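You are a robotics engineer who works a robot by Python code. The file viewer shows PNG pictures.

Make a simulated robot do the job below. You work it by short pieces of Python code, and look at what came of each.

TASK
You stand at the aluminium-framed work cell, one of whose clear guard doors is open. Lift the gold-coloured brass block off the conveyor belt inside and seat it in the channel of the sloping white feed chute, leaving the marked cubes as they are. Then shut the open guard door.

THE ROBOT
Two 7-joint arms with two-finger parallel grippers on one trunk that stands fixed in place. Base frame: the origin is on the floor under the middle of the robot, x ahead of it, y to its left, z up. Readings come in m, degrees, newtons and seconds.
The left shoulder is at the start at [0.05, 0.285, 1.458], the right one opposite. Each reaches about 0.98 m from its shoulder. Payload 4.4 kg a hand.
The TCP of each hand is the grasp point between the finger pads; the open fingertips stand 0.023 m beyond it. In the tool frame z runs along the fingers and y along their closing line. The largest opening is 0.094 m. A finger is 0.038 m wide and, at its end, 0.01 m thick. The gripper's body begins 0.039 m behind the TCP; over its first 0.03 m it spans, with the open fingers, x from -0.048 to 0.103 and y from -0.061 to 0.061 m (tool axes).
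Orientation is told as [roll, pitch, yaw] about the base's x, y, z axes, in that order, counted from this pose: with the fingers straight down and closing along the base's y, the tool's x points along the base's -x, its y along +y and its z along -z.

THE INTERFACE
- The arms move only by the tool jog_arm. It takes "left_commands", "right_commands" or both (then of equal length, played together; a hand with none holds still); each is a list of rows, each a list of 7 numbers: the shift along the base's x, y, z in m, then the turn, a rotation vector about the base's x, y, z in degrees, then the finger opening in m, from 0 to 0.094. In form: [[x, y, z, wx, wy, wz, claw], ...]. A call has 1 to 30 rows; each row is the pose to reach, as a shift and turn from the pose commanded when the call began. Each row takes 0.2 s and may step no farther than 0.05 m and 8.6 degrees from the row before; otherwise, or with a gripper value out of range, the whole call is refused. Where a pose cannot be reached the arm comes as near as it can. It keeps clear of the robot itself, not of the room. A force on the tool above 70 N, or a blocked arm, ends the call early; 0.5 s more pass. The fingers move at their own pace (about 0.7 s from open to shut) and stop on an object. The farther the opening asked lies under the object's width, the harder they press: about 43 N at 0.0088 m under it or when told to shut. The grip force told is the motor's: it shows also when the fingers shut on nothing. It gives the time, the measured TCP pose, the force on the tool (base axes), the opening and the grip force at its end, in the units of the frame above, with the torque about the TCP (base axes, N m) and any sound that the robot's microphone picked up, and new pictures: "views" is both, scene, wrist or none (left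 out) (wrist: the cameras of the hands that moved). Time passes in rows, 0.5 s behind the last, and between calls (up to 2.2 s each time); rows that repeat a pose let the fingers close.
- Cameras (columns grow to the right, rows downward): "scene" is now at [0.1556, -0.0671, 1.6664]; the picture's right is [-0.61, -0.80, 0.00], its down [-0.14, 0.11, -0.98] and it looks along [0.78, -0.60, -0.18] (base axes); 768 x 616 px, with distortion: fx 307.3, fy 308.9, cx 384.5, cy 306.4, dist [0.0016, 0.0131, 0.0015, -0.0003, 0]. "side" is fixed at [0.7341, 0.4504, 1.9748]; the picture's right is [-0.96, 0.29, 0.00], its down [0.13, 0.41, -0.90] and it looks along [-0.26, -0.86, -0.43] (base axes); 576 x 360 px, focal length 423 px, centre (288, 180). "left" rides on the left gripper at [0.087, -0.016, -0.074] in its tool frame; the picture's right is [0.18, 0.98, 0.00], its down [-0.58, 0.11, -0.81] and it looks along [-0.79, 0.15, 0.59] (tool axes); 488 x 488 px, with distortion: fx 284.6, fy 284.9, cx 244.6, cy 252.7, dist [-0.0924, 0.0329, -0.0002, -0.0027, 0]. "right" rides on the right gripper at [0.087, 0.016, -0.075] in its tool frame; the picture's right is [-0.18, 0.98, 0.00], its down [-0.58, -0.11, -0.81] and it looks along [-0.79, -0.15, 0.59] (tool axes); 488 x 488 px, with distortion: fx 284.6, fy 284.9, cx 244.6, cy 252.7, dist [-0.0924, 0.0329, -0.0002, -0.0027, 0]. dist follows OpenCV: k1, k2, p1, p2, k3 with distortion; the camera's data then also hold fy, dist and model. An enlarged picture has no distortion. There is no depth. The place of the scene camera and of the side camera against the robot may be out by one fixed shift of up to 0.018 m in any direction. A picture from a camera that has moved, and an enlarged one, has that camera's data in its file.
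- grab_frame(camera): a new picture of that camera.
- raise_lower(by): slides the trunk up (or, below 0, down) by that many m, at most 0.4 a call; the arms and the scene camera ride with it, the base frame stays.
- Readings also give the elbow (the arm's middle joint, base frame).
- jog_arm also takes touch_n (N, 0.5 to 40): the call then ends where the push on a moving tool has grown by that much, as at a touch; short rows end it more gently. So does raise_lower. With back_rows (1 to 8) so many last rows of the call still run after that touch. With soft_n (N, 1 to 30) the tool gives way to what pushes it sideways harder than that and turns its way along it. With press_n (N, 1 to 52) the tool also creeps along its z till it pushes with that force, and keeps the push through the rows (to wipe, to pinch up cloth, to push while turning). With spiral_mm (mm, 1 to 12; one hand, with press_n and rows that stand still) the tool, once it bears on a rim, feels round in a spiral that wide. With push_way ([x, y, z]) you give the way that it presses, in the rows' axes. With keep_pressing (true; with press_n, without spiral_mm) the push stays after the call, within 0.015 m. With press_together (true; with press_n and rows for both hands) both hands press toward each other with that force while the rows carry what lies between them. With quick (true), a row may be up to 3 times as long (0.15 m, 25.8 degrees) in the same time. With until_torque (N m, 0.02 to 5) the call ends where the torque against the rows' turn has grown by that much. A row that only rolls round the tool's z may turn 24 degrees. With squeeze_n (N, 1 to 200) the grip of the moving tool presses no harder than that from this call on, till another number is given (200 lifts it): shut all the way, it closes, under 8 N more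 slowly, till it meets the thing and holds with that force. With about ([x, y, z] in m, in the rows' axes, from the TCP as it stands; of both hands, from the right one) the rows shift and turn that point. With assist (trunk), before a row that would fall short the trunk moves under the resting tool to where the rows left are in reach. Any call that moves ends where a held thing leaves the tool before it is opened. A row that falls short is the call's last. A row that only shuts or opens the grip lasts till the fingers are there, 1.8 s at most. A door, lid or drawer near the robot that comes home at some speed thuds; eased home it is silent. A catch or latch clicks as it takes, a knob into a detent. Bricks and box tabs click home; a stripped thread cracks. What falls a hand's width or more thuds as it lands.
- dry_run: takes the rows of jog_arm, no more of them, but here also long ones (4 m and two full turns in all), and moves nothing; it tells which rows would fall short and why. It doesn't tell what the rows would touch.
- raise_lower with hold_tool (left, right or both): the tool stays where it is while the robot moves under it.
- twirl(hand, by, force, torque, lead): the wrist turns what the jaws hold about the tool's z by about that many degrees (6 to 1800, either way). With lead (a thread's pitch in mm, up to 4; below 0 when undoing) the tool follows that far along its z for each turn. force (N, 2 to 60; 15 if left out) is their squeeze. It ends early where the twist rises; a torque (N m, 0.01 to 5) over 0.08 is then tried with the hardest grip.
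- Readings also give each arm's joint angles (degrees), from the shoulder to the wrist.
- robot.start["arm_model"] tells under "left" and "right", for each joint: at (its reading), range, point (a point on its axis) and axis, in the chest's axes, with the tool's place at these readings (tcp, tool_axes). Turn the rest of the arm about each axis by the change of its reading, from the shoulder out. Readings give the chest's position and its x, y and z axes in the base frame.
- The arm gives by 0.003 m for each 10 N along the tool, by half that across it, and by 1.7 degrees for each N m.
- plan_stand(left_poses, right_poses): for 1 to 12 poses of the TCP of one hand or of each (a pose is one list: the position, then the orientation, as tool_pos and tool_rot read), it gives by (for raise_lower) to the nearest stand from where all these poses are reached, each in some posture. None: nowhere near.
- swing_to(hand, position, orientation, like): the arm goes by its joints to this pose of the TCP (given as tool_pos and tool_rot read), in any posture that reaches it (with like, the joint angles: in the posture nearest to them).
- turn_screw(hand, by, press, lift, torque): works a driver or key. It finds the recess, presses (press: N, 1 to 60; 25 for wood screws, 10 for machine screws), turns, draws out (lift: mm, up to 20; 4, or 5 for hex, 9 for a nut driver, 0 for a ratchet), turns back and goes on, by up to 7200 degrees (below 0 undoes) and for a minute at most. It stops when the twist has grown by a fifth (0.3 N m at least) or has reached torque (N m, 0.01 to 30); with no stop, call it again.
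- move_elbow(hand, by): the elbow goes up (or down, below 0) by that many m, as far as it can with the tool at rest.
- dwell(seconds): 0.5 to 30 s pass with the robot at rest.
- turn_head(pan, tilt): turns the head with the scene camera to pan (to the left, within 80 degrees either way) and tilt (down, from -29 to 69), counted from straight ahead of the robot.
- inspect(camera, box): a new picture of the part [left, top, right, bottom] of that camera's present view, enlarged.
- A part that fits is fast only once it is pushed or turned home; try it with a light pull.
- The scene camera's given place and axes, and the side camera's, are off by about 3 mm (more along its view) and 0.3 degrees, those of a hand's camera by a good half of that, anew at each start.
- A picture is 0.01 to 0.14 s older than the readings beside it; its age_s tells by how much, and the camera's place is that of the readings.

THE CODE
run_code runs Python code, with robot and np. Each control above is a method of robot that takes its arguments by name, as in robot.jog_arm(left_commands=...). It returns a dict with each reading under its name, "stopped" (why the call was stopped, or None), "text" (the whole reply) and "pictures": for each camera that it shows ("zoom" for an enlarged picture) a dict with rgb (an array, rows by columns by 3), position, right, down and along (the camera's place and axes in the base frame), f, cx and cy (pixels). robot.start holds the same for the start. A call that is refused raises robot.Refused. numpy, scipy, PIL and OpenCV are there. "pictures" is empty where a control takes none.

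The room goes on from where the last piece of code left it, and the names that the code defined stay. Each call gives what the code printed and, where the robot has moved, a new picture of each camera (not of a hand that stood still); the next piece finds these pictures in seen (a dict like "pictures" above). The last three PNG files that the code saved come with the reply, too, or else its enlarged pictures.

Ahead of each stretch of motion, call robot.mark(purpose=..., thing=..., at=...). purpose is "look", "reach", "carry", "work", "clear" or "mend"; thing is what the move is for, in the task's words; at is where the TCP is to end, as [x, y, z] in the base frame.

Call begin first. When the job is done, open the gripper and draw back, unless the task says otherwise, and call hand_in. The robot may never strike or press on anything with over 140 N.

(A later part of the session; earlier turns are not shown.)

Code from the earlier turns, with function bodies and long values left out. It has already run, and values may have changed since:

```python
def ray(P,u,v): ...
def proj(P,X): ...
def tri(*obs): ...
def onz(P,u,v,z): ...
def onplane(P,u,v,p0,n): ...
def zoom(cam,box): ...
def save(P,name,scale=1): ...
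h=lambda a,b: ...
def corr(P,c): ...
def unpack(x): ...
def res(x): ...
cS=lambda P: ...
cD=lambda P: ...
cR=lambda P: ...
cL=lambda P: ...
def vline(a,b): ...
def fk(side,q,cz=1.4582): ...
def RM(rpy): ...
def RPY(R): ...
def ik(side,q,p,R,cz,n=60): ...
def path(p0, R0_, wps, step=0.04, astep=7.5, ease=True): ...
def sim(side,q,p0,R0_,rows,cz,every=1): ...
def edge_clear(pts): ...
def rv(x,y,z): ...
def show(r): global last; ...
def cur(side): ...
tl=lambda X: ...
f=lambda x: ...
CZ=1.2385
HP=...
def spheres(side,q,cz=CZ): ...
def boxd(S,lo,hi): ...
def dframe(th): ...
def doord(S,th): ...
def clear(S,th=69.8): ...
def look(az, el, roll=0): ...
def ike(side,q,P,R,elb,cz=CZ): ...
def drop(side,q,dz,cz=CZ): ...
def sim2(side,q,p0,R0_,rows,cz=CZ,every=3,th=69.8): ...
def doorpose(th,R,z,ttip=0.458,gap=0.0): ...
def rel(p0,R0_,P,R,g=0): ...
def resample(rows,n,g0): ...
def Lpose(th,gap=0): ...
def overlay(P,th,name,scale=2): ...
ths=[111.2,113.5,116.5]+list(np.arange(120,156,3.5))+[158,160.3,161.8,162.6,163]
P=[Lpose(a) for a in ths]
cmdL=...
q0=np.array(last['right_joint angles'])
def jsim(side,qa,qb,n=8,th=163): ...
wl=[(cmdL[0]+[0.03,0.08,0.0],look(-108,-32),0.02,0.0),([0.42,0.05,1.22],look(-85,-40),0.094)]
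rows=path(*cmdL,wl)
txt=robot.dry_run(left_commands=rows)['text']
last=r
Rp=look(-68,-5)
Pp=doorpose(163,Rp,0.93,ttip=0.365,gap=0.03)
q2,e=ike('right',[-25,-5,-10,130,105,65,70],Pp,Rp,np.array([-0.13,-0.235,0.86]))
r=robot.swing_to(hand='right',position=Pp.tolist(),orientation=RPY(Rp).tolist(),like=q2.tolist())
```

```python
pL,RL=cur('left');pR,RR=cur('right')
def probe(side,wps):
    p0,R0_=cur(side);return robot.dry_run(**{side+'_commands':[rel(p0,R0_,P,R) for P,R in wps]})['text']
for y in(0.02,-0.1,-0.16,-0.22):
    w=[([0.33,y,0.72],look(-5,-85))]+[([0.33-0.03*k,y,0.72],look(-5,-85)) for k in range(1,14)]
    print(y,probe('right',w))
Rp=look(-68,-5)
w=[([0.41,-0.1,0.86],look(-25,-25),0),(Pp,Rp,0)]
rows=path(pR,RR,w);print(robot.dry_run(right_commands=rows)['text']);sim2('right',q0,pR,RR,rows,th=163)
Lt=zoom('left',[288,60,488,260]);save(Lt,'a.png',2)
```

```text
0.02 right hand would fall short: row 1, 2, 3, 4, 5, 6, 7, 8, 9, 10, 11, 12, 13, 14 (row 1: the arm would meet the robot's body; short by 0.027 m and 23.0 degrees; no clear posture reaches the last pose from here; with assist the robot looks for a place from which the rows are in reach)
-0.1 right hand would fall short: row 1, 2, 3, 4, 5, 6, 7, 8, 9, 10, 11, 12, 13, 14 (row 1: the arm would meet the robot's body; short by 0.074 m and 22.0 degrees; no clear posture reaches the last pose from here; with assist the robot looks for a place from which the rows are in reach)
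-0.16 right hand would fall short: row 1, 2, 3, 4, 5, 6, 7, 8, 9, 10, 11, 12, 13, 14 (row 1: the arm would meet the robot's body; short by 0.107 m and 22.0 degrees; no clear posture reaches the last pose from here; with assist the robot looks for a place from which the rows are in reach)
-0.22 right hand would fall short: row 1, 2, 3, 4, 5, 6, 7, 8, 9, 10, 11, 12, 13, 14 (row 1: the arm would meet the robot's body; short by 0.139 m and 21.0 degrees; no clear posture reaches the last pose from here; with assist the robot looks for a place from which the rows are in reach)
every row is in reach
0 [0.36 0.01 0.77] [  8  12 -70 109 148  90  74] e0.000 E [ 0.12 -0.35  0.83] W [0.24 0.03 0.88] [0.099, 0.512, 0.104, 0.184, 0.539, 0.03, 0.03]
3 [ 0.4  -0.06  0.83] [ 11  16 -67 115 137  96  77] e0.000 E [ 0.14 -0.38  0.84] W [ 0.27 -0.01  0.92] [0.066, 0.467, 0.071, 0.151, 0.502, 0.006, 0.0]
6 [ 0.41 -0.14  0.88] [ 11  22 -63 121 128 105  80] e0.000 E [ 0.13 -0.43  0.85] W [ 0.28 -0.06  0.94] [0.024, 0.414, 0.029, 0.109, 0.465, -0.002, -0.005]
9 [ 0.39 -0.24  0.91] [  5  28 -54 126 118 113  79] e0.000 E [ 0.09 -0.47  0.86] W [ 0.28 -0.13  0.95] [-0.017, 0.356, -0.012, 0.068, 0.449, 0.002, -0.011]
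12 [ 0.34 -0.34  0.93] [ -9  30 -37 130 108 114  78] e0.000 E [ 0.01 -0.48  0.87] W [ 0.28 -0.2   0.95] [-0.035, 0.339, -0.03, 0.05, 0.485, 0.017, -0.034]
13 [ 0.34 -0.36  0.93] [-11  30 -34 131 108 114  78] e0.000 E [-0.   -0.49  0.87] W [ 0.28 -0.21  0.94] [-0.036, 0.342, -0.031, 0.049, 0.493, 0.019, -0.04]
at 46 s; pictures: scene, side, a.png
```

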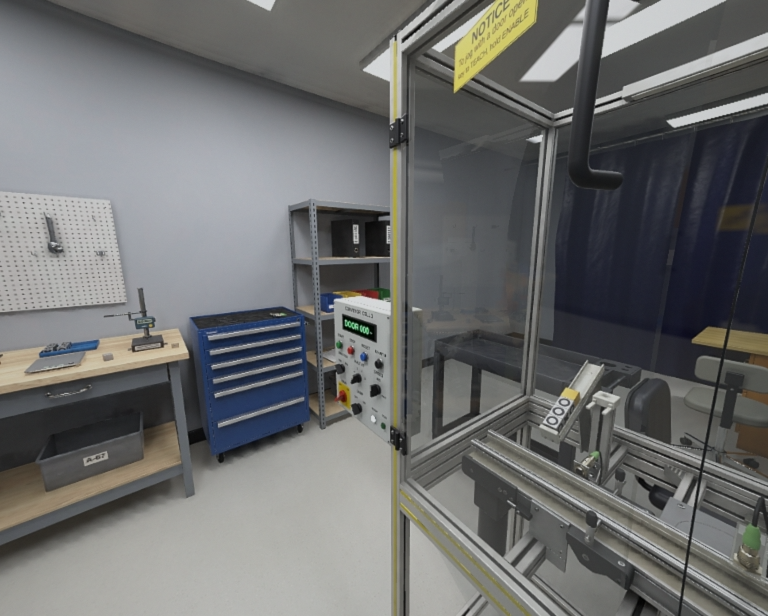

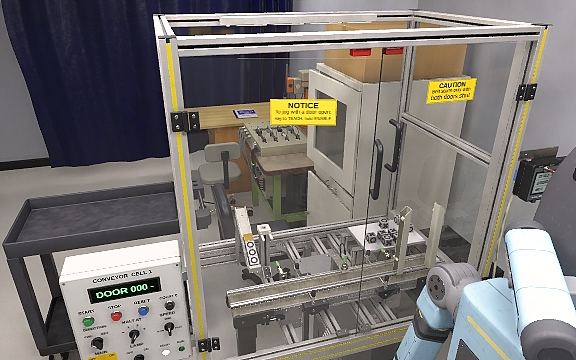

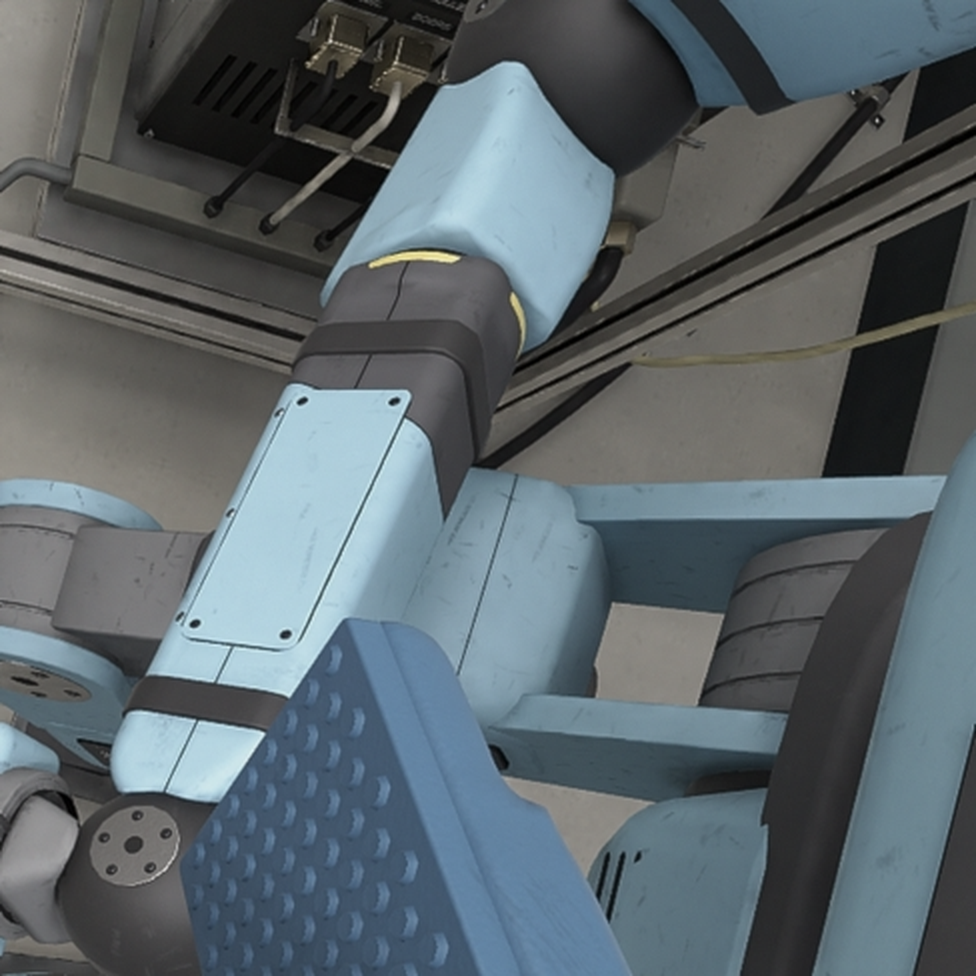

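```python
import re
def first(txt):
    m=re.search(r'\(row (\d+): ([^;]*); short by ([\d.]+)',txt);return (int(m[1]),m[2],float(m[3])) if m else None
# side of the hip: left fingertips pointing to -y
for x in(0.15,0.05,-0.05,-0.15):
    for z in(0.92,0.85,0.78,0.70):
        R=look(-90,-20);ys=np.arange(0.40,0.05,-0.02)
        w=[([0.45,0.35,1.0],look(-70,-30)),([0.3,0.45,z],R)]+[([x,y,z],R) for y in ys]
        f=first(probe('left',w));print('x',x,'z',z,(round(ys[f[0]-3]-0.023,2) if f[0]>2 else 'early',f[1:]) if f else None)
for x in(0.35,0.28,0.2):
    R=look(-90,-70);zz=np.arange(0.95,0.5,-0.02)
    w=[([0.45,0.15,1.05],R)]+[([x,0.14,z],R) for z in zz]
    f=first(probe('left',w));print('top x',x,(round(zz[f[0]-2]-0.023,2),f[1:]) if f else None)
Lf=robot.grab_frame(camera='left')['pictures']['left']
Lm=dict(Lf)
for k in('position','right','down','along'):Lm[k]=np.array(Lf[k])*[1,-1,1]
print(tri((Lf,305,175),(Lm,283,288)))
```

```text
x 0.15 z 0.92 (np.float64(0.2), ("the arm would meet the robot's body", 0.007))
x 0.15 z 0.85 (np.float64(0.2), ("the arm would meet the robot's body", 0.006))
x 0.15 z 0.78 (np.float64(0.22), ("the arm would meet the robot's body", 0.02))
x 0.15 z 0.7 (np.float64(0.24), ("the arm would meet the robot's body", 0.004))
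x 0.05 z 0.92 (np.float64(0.22), ('joint 3, 4 at its end (1 is at the shoulder)', 0.019))
x 0.05 z 0.85 (np.float64(0.2), ("the arm would meet the robot's body", 0.007))
x 0.05 z 0.78 (np.float64(0.22), ("the arm would meet the robot's body", 0.02))
x 0.05 z 0.7 (np.float64(0.24), ("the arm would meet the robot's body", 0.005))
x -0.05 z 0.92 (np.float64(0.3), ('joint 3, 7 at its end (1 is at the shoulder)', 0.016))
x -0.05 z 0.85 (np.float64(0.38), ('joint 1, 6 at its end (1 is at the shoulder)', 0.003))
x -0.05 z 0.78 (np.float64(0.22), ("the arm would meet the robot's body", 0.02))
x -0.05 z 0.7 (np.float64(0.24), ("the arm would meet the robot's body", 0.004))
x -0.15 z 0.92 (np.float64(0.38), ('joint 3, 7 at its end (1 is at the shoulder)', 0.053))
x -0.15 z 0.85 (np.float64(0.38), ('joint 1, 6 at its end (1 is at the shoulder)', 0.103))
x -0.15 z 0.78 (np.float64(0.38), ('joint 1, 6 at its end (1 is at the shoulder)', 0.026))
x -0.15 z 0.7 (np.float64(0.24), ("the arm would meet the robot's body", 0.005))
top x 0.35 (np.float64(0.51), ("the arm would meet the robot's body", 0.013))
top x 0.28 (np.float64(0.93), ('joint 4 at its end (1 is at the shoulder)', 0.021))
top x 0.2 (np.float64(0.93), ('joint 4 at its end (1 is at the shoulder)', 0.124))
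(array([ 0.1715, -0.174 ,  0.5058]), [0.0024, 0.0024])
at 46 s; pictures: scene, side
```

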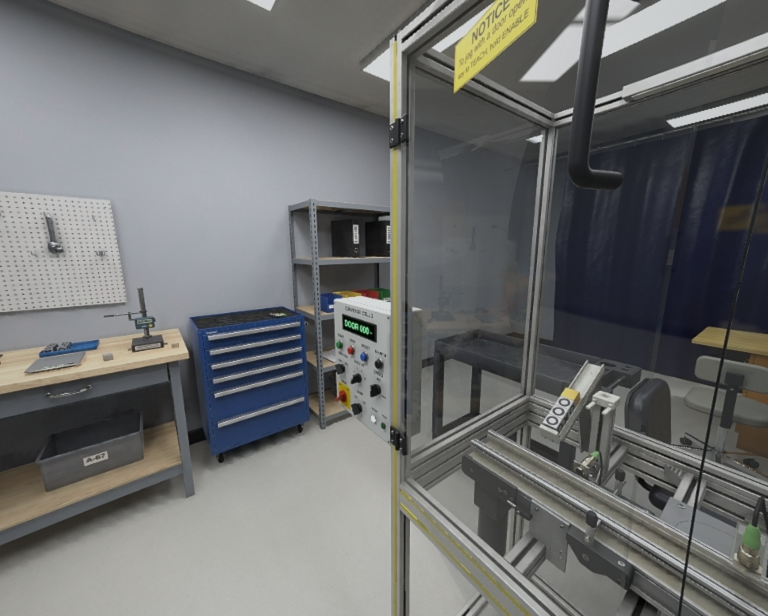

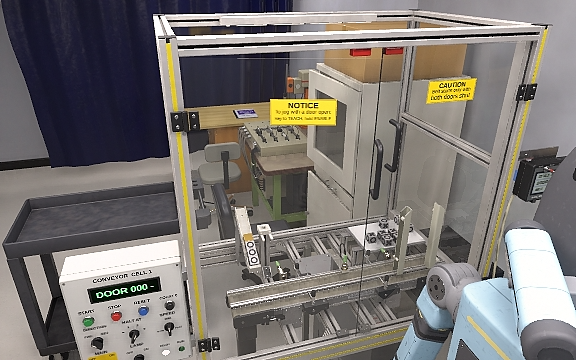

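```python
q0=np.array(last['right_joint angles'])
Rp=look(-72,-5);Pp=doorpose(163,Rp,0.95,ttip=0.285,gap=0.025)
q2,e=ike('right',[-5,5,-15,120,105,90,75],Pp,Rp,np.array([0.0,-0.335,0.82]));print(Pp,np.round(q2),e)
jsim('right',q0,q2,6)
rows=path(Pp,Rp,[(doorpose(a,Rp,0.95,ttip=0.285),Rp,0) for a in(163,170,180)])
q3=sim2('right',q2,Pp,Rp,rows,th=180)
assert fk('right',q3,CZ)[2][3][1]>-0.43
robot.mark(purpose='reach',thing='open guard door',at=Pp.tolist())
r=robot.swing_to(hand='right',position=Pp.tolist(),orientation=RPY(Rp).tolist(),like=q2.tolist());show(r)
```

```text
[ 0.4123 -0.3858  0.95  ] [ -9.   7. -13. 124. 101.  90.  67.] 1.3727604110559304e-05
[0.35 0.02 0.76] off 0.00 E [ 0.11 -0.35  0.83] W [0.24 0.03 0.88] [0.102, 0.516, 0.107, 0.187, 0.544, 0.034]
[ 0.4  -0.02  0.8 ] off 0.04 E [ 0.1  -0.34  0.82] W [0.28 0.01 0.9 ] [0.106, 0.481, 0.111, 0.191, 0.554, 0.052]
[ 0.43 -0.08  0.83] off 0.07 E [ 0.08 -0.34  0.82] W [ 0.31 -0.03  0.92] [0.108, 0.426, 0.113, 0.193, 0.565, 0.07]
[ 0.45 -0.16  0.86] off 0.08 E [ 0.06 -0.34  0.82] W [ 0.34 -0.07  0.94] [0.111, 0.377, 0.116, 0.196, 0.576, 0.075]
[ 0.46 -0.23  0.89] off 0.07 E [ 0.04 -0.34  0.82] W [ 0.35 -0.12  0.95] [0.113, 0.315, 0.118, 0.198, 0.587, 0.072]
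[ 0.44 -0.31  0.92] off 0.04 E [ 0.02 -0.34  0.82] W [ 0.36 -0.18  0.96] [0.114, 0.269, 0.119, 0.199, 0.559, 0.061]
[ 0.41 -0.39  0.95] off 0.00 E [ 0.   -0.33  0.82] W [ 0.36 -0.23  0.96] [0.116, 0.261, 0.121, 0.187, 0.487, 0.022]
0 [ 0.41 -0.4   0.95] [-10   8 -11 125 102  90  67] e0.000 E [-0.   -0.34  0.83] W [ 0.36 -0.24  0.96] [0.108, 0.261, 0.113, 0.175, 0.475, 0.095, -0.055]
3 [ 0.39 -0.48  0.95] [-14  15  -1 127 113  85  69] e0.000 E [-0.03 -0.39  0.84] W [ 0.34 -0.33  0.96] [0.058, 0.241, 0.061, 0.091, 0.391, 0.01, -0.053]
4 [ 0.39 -0.5   0.95] [-15  16   1 126 114  84  69] e0.000 E [-0.03 -0.4   0.84] W [ 0.34 -0.34  0.96] [0.051, 0.238, 0.056, 0.078, 0.378, 0.0, -0.055]
stopped : None
clock : 48.0
left_tool_pos : [0.4194, 0.0503, 1.2202]
left_tool_rot : [0.0, 49.8, 94.8]
left_contact_force : [0.2, 0.4, 0.0]
left_wrist_torque : [0.0, 0.02, -0.02]
left_finger_gap : 0.0915
left_grasp_force : 0.0
left_joint angles : [121.7, 42.9, -110.0, 129.7, -63.2, 28.3, -9.5]
left_elbow : [0.3252, 0.5561, 1.4059]
right_tool_pos : [0.4128, -0.3851, 0.9502]
right_tool_rot : [-1.1, 84.7, 106.9]
right_contact_force : [0.2, 1.1, -0.1]
right_wrist_torque : [-0.03, 0.02, 0.0]
right_finger_gap : 0.0001
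right_grasp_force : 32.9
right_joint angles : [-9.1, 8.2, -13.4, 124.2, 101.5, 91.3, 66.9]
right_elbow : [0.0054, -0.3431, 0.8262]
trunk travel left (down, up) : [-0.318, 0.245]
chest position : [0.0001, -0.0004, 1.2392]
head pan, tilt : [-37.2, 10.3]
at 48 s; pictures: scene, right, side
```

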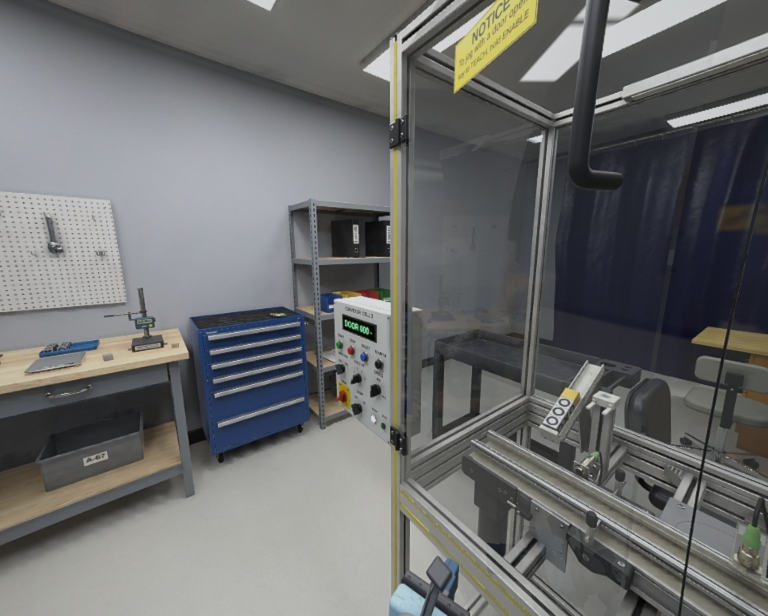

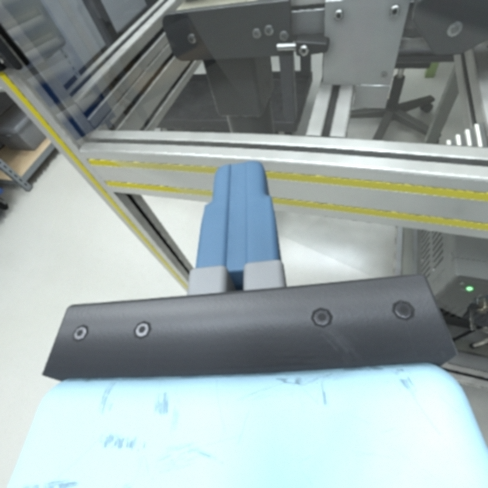

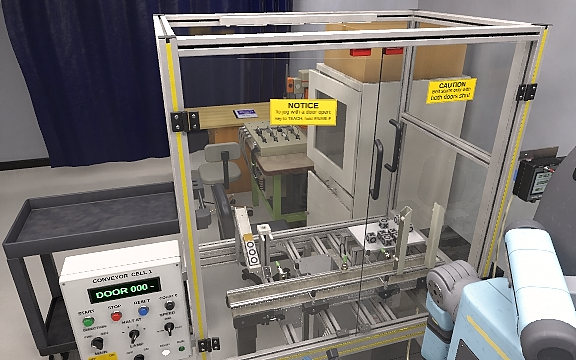

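```python
q0=np.array(last['right_joint angles'])
def Rpose(a):
    R=look(np.interp(a,[163,176],[-75,-82]),-5);return doorpose(a,R,0.95,ttip=0.285),R
a0=Rpose(163)
P=[(Pp+(a0[0]-Pp)*k,look(-72-3*k,-5)) for k in(.3,.7,1)]+[Rpose(a) for a in(164.5,166.3,168.5,170.7,172.7,174.2,175)]
rows=[rel(Pp,Rp,*x) for x in P]
P2=[Rpose(a) for a in np.arange(175.8,182.3,0.8)]
q3=sim2('right',q0,Pp,Rp,rows+[rel(Pp,Rp,*x) for x in P2],th=180,every=6)
assert fk('right',q3,CZ)[2][3][1]>-0.43
robot.mark(purpose='work',thing='open guard door',at=Rpose(180)[0].tolist())
r=robot.jog_arm(right_commands=rows);last=r;print(r['stopped'],r['right_elbow'],r['right_contact_force'],[k for k in r if 'sound' in k or 'hear' in k])
if r['stopped'] is None and r['right_elbow'][1]>-0.41:
    r=robot.jog_arm(right_commands=[rel(*P[-1],*x) for x in P2],touch_n=10);print(r['text']);last=r
Dd=zoom('side',[320,290,432,360]);save(Dd,'a.png',2)
Dp=zoom('side',[50,250,226,360]);save(Dp,'b.png',2)
```

```text
0 [ 0.41 -0.39  0.95] [ -9   9 -12 124 102  91  67] e0.000 E [ 0.   -0.34  0.82] W [ 0.36 -0.24  0.96] [0.107, 0.261, 0.112, 0.18, 0.48, 0.1, -0.055]
6 [ 0.4  -0.45  0.95] [-10  11  -5 124 105  92  67] e0.000 E [-0.   -0.36  0.83] W [ 0.37 -0.29  0.96] [0.091, 0.24, 0.077, 0.126, 0.426, 0.045, -0.051]
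12 [ 0.4  -0.48  0.95] [-10  12  -1 123 107  92  68] e0.000 E [ 0.   -0.37  0.83] W [ 0.37 -0.32  0.96] [0.079, 0.228, 0.061, 0.092, 0.392, 0.012, -0.054]
18 [ 0.4  -0.51  0.95] [-10  14   2 122 110  90  68] e0.000 E [-0.   -0.38  0.83] W [ 0.38 -0.35  0.96] [0.066, 0.223, 0.059, 0.067, 0.367, 0.0, -0.055]
None [0.0002, -0.363, 0.8263] [-0.4, 0.2, 0.4] []
clock: 52.7
left_tool_pos: [0.4193, 0.0505, 1.2201]
left_tool_rot: [0.0, 49.8, 94.8]
left_contact_force: [0.1, 0.0, -0.1]
left_wrist_torque: [0.0, 0.01, 0.02]
left_finger_gap: 0.0915
left_grasp_force: 0.0
left_joint angles: [121.7, 42.9, -109.9, 129.7, -63.1, 28.4, -9.5]
left_elbow: [0.3278, 0.5591, 1.4028]
right_tool_pos: [0.397, -0.4978, 0.9502]
right_tool_rot: [1.5, 84.9, 99.8]
right_contact_force: [-0.7, 0.8, 0.3]
right_wrist_torque: [0.01, 0.01, 0.0]
right_finger_gap: 0.0001
right_grasp_force: 32.3
right_joint angles: [-10.1, 12.9, 0.7, 122.8, 109.1, 90.7, 67.9]
right_elbow: [-0.003, -0.3799, 0.8333]
right joints allow a turn about the tool's z of: [100.0, -250.0]
trunk travel left (down, up): [-0.319, 0.245]
chest position: [-0.0, 0.0013, 1.2394]
chest axes: [[1.0, 0.0, 0.0], [0.0, 1.0, -0.0003], [0.0, 0.0003, 1.0]]
head pan, tilt: [-37.2, 10.3]
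heard: click
stopped in row 9 (right hand): the force on the tool changed by as much as was asked; the commanded pose now lies on the row's line, as far along as the tool got
at 53 s; pictures: scene, right, side, a.png, b.png
```

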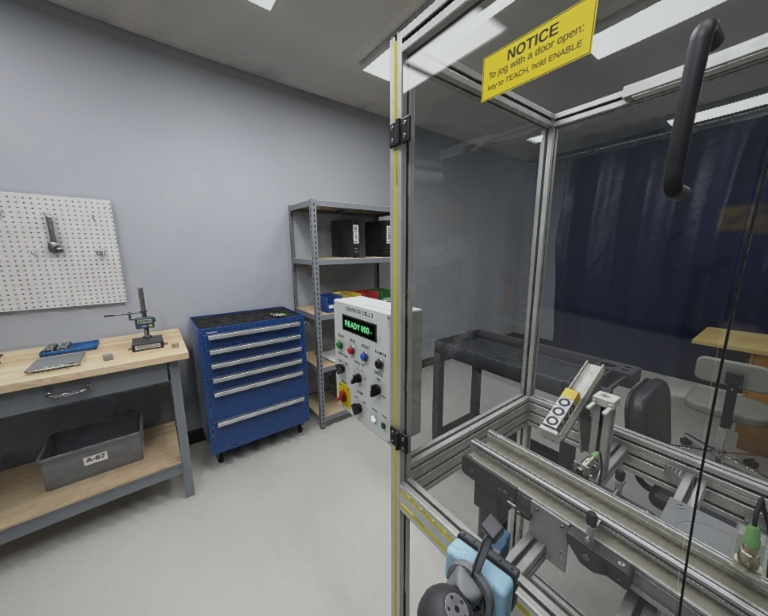

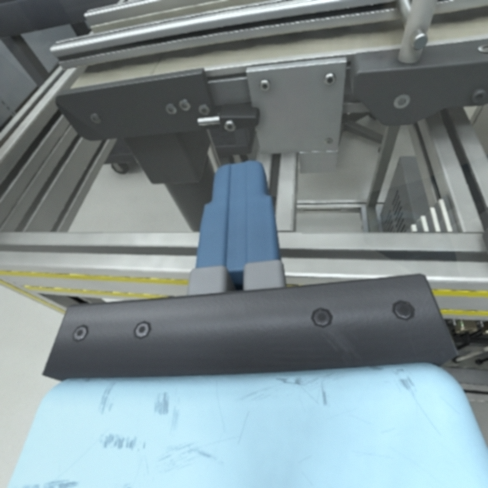

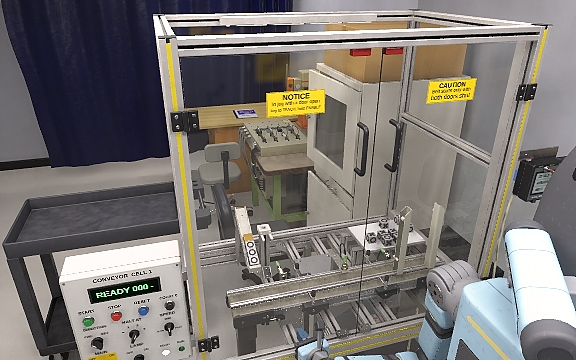

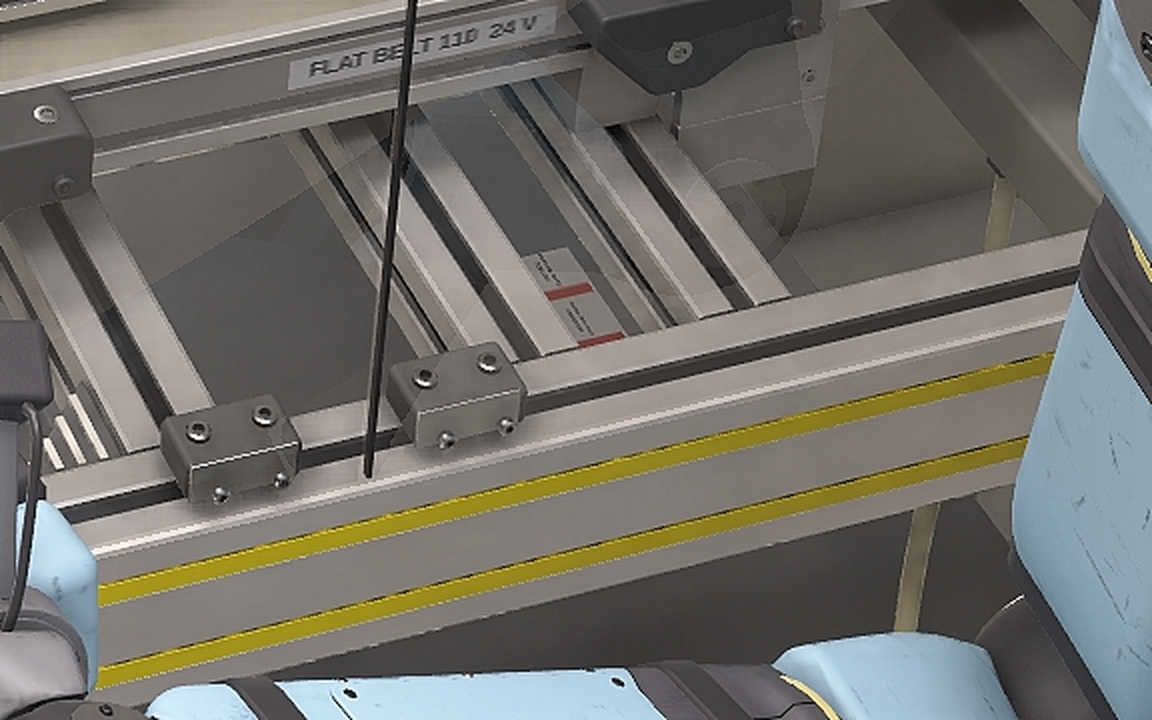

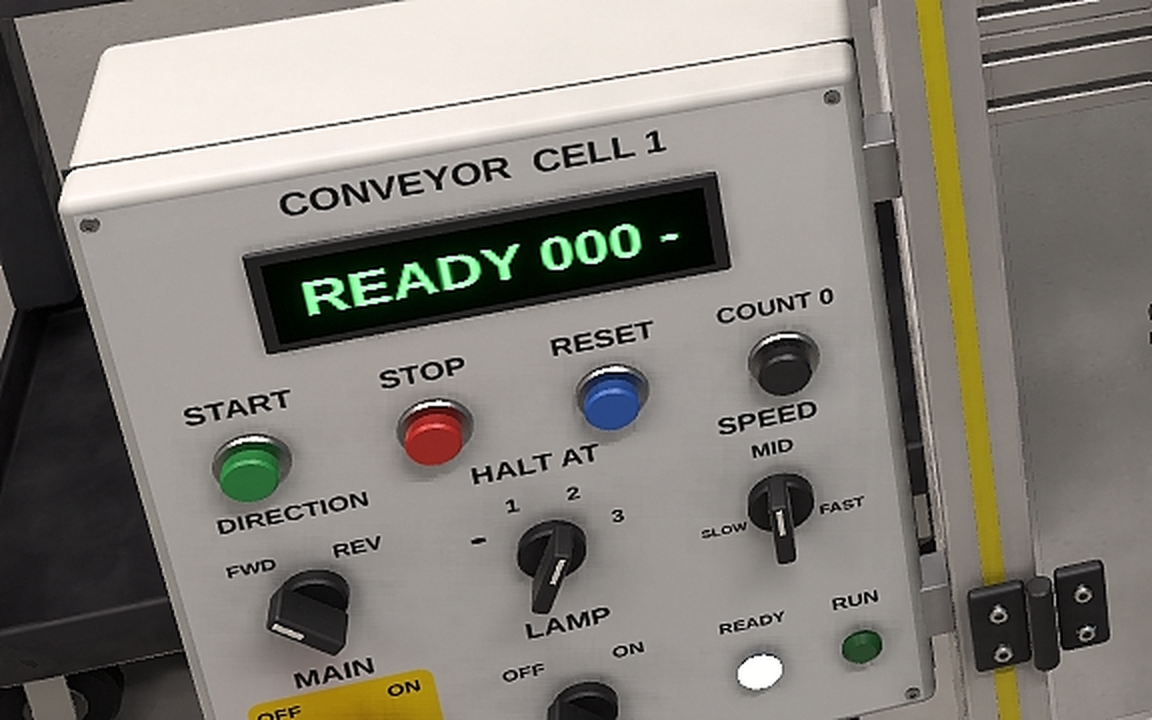

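```python
pR,RR=cur('right')
w=[(pR+[0.003,0.05,0],look(-78,-6),0.03,0.0),([0.44,-0.32,0.95],look(-55,-10),0.094)]
rows=path(pR,RR,w);txt=robot.dry_run(right_commands=rows)['text'];print(txt)
sim2('right',np.array(last['right_joint angles']),pR,RR,rows,th=180)
assert txt.startswith('every')
robot.mark(purpose='clear',thing='guard door',at=w[-1][0])
r=robot.jog_arm(right_commands=rows);show(r)
save(zoom('scene',[520,355,640,451]),'a.png')
save(zoom('side',[270,190,500,360]),'b.png',2)
```

```text
every row is in reach
0 [ 0.4  -0.49  0.95] [-10  12  -1 123 108  91  68] e0.000 E [-0.   -0.37  0.83] W [ 0.37 -0.33  0.97] [0.077, 0.228, 0.06, 0.089, 0.389, 0.009, -0.055]
3 [ 0.41 -0.39  0.95] [-10   9 -12 126 105  90  66] e0.000 E [-0.   -0.34  0.83] W [ 0.36 -0.24  0.97] [0.108, 0.26, 0.113, 0.182, 0.482, 0.102, -0.055]
6 [ 0.44 -0.32  0.95] [ -8   8 -20 126 109  84  63] e0.000 E [ 0.01 -0.34  0.82] W [ 0.35 -0.19  0.98] [0.114, 0.268, 0.119, 0.199, 0.552, 0.172, -0.055]
stopped : None
clock : 54.4
left_tool_pos : [0.4193, 0.0503, 1.2202]
left_tool_rot : [0.0, 49.8, 94.8]
left_contact_force : [-0.4, -0.4, 0.1]
left_wrist_torque : [0.01, 0.04, 0.0]
left_finger_gap : 0.0915
left_grasp_force : 0.1
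left_joint angles : [121.8, 43.0, -109.9, 129.7, -63.1, 28.4, -9.5]
left_elbow : [0.3278, 0.5591, 1.4028]
right_tool_pos : [0.4401, -0.3183, 0.9502]
right_tool_rot : [-1.5, 80.2, 123.0]
right_contact_force : [0.3, 0.4, -0.1]
right_wrist_torque : [-0.02, 0.06, -0.01]
right_finger_gap : 0.094
right_grasp_force : 0.0
right_joint angles : [-7.9, 7.6, -20.7, 125.7, 108.3, 84.5, 63.2]
right_elbow : [0.0094, -0.3319, 0.8225]
right joints allow a turn about the tool's z of : [50.0, -250.0]
trunk travel left (down, up) : [-0.319, 0.245]
chest position : [-0.0, 0.0011, 1.2392]
head pan, tilt : [-37.3, 10.3]
at 54 s; pictures: scene, right, side, a.png, b.png
```

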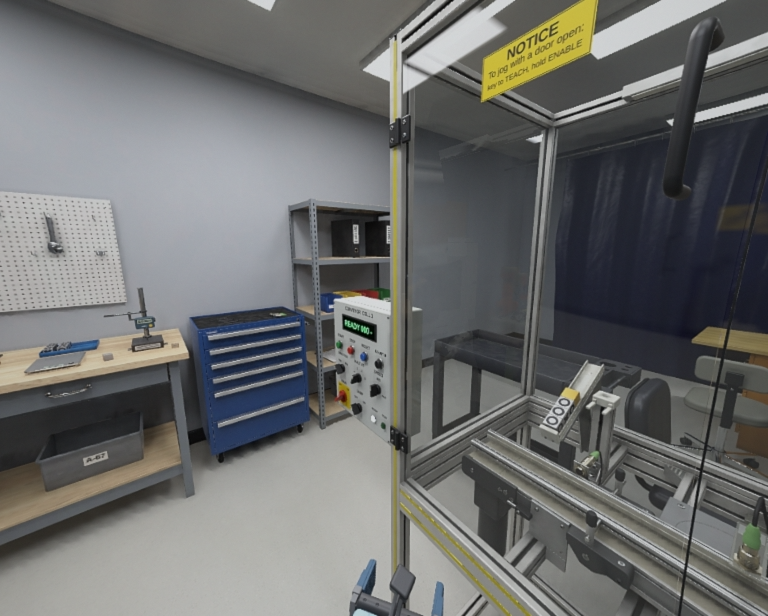

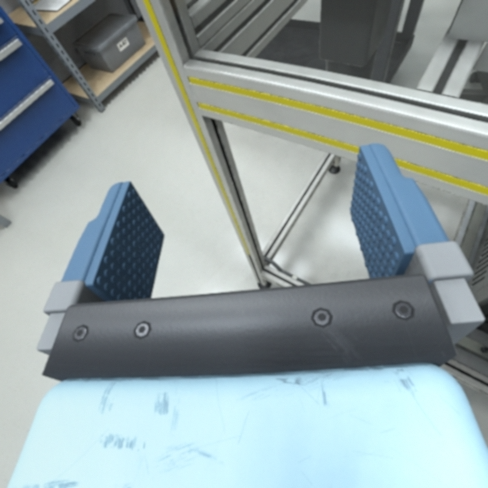

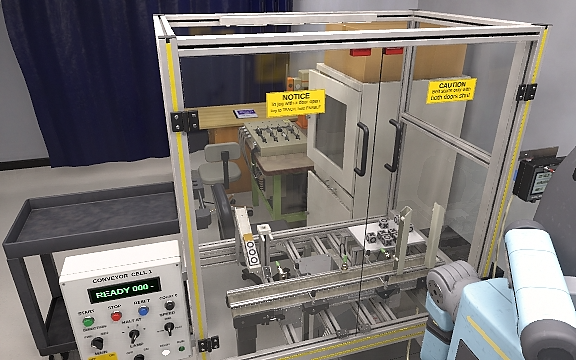

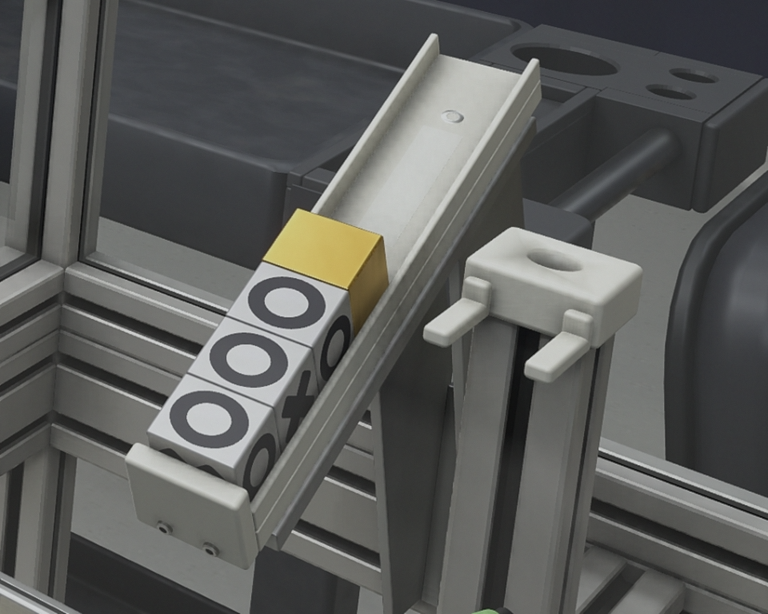

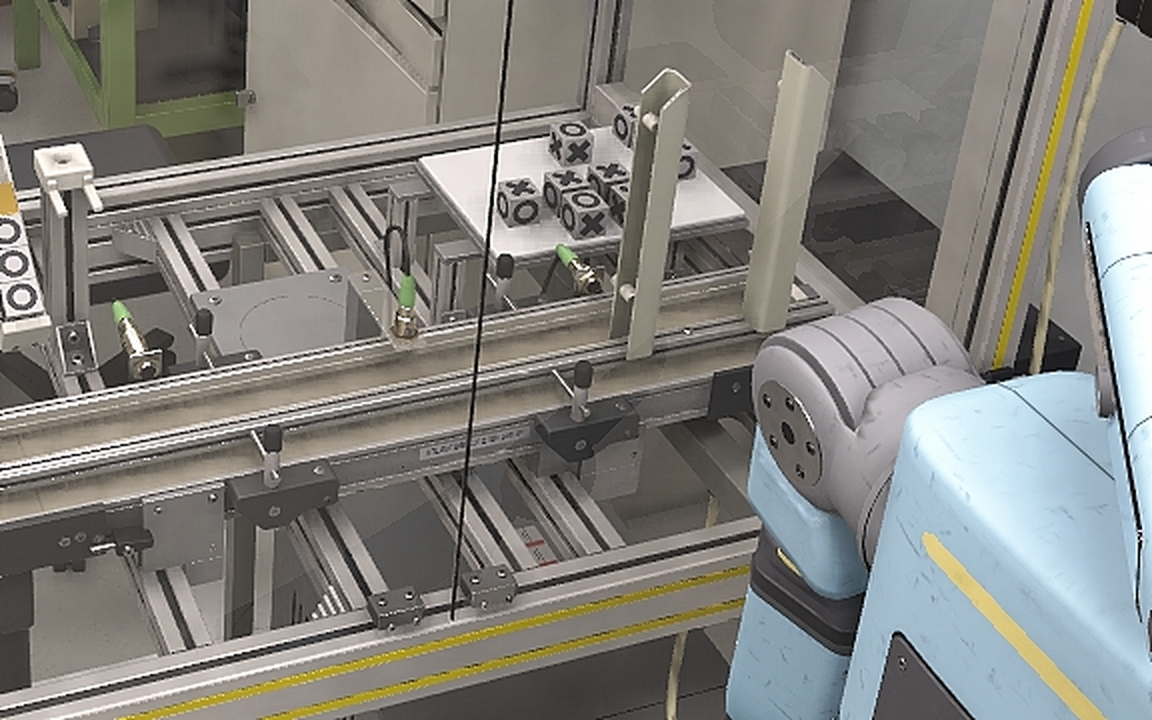

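Request:
hand_in()

```text
Handed in.
```

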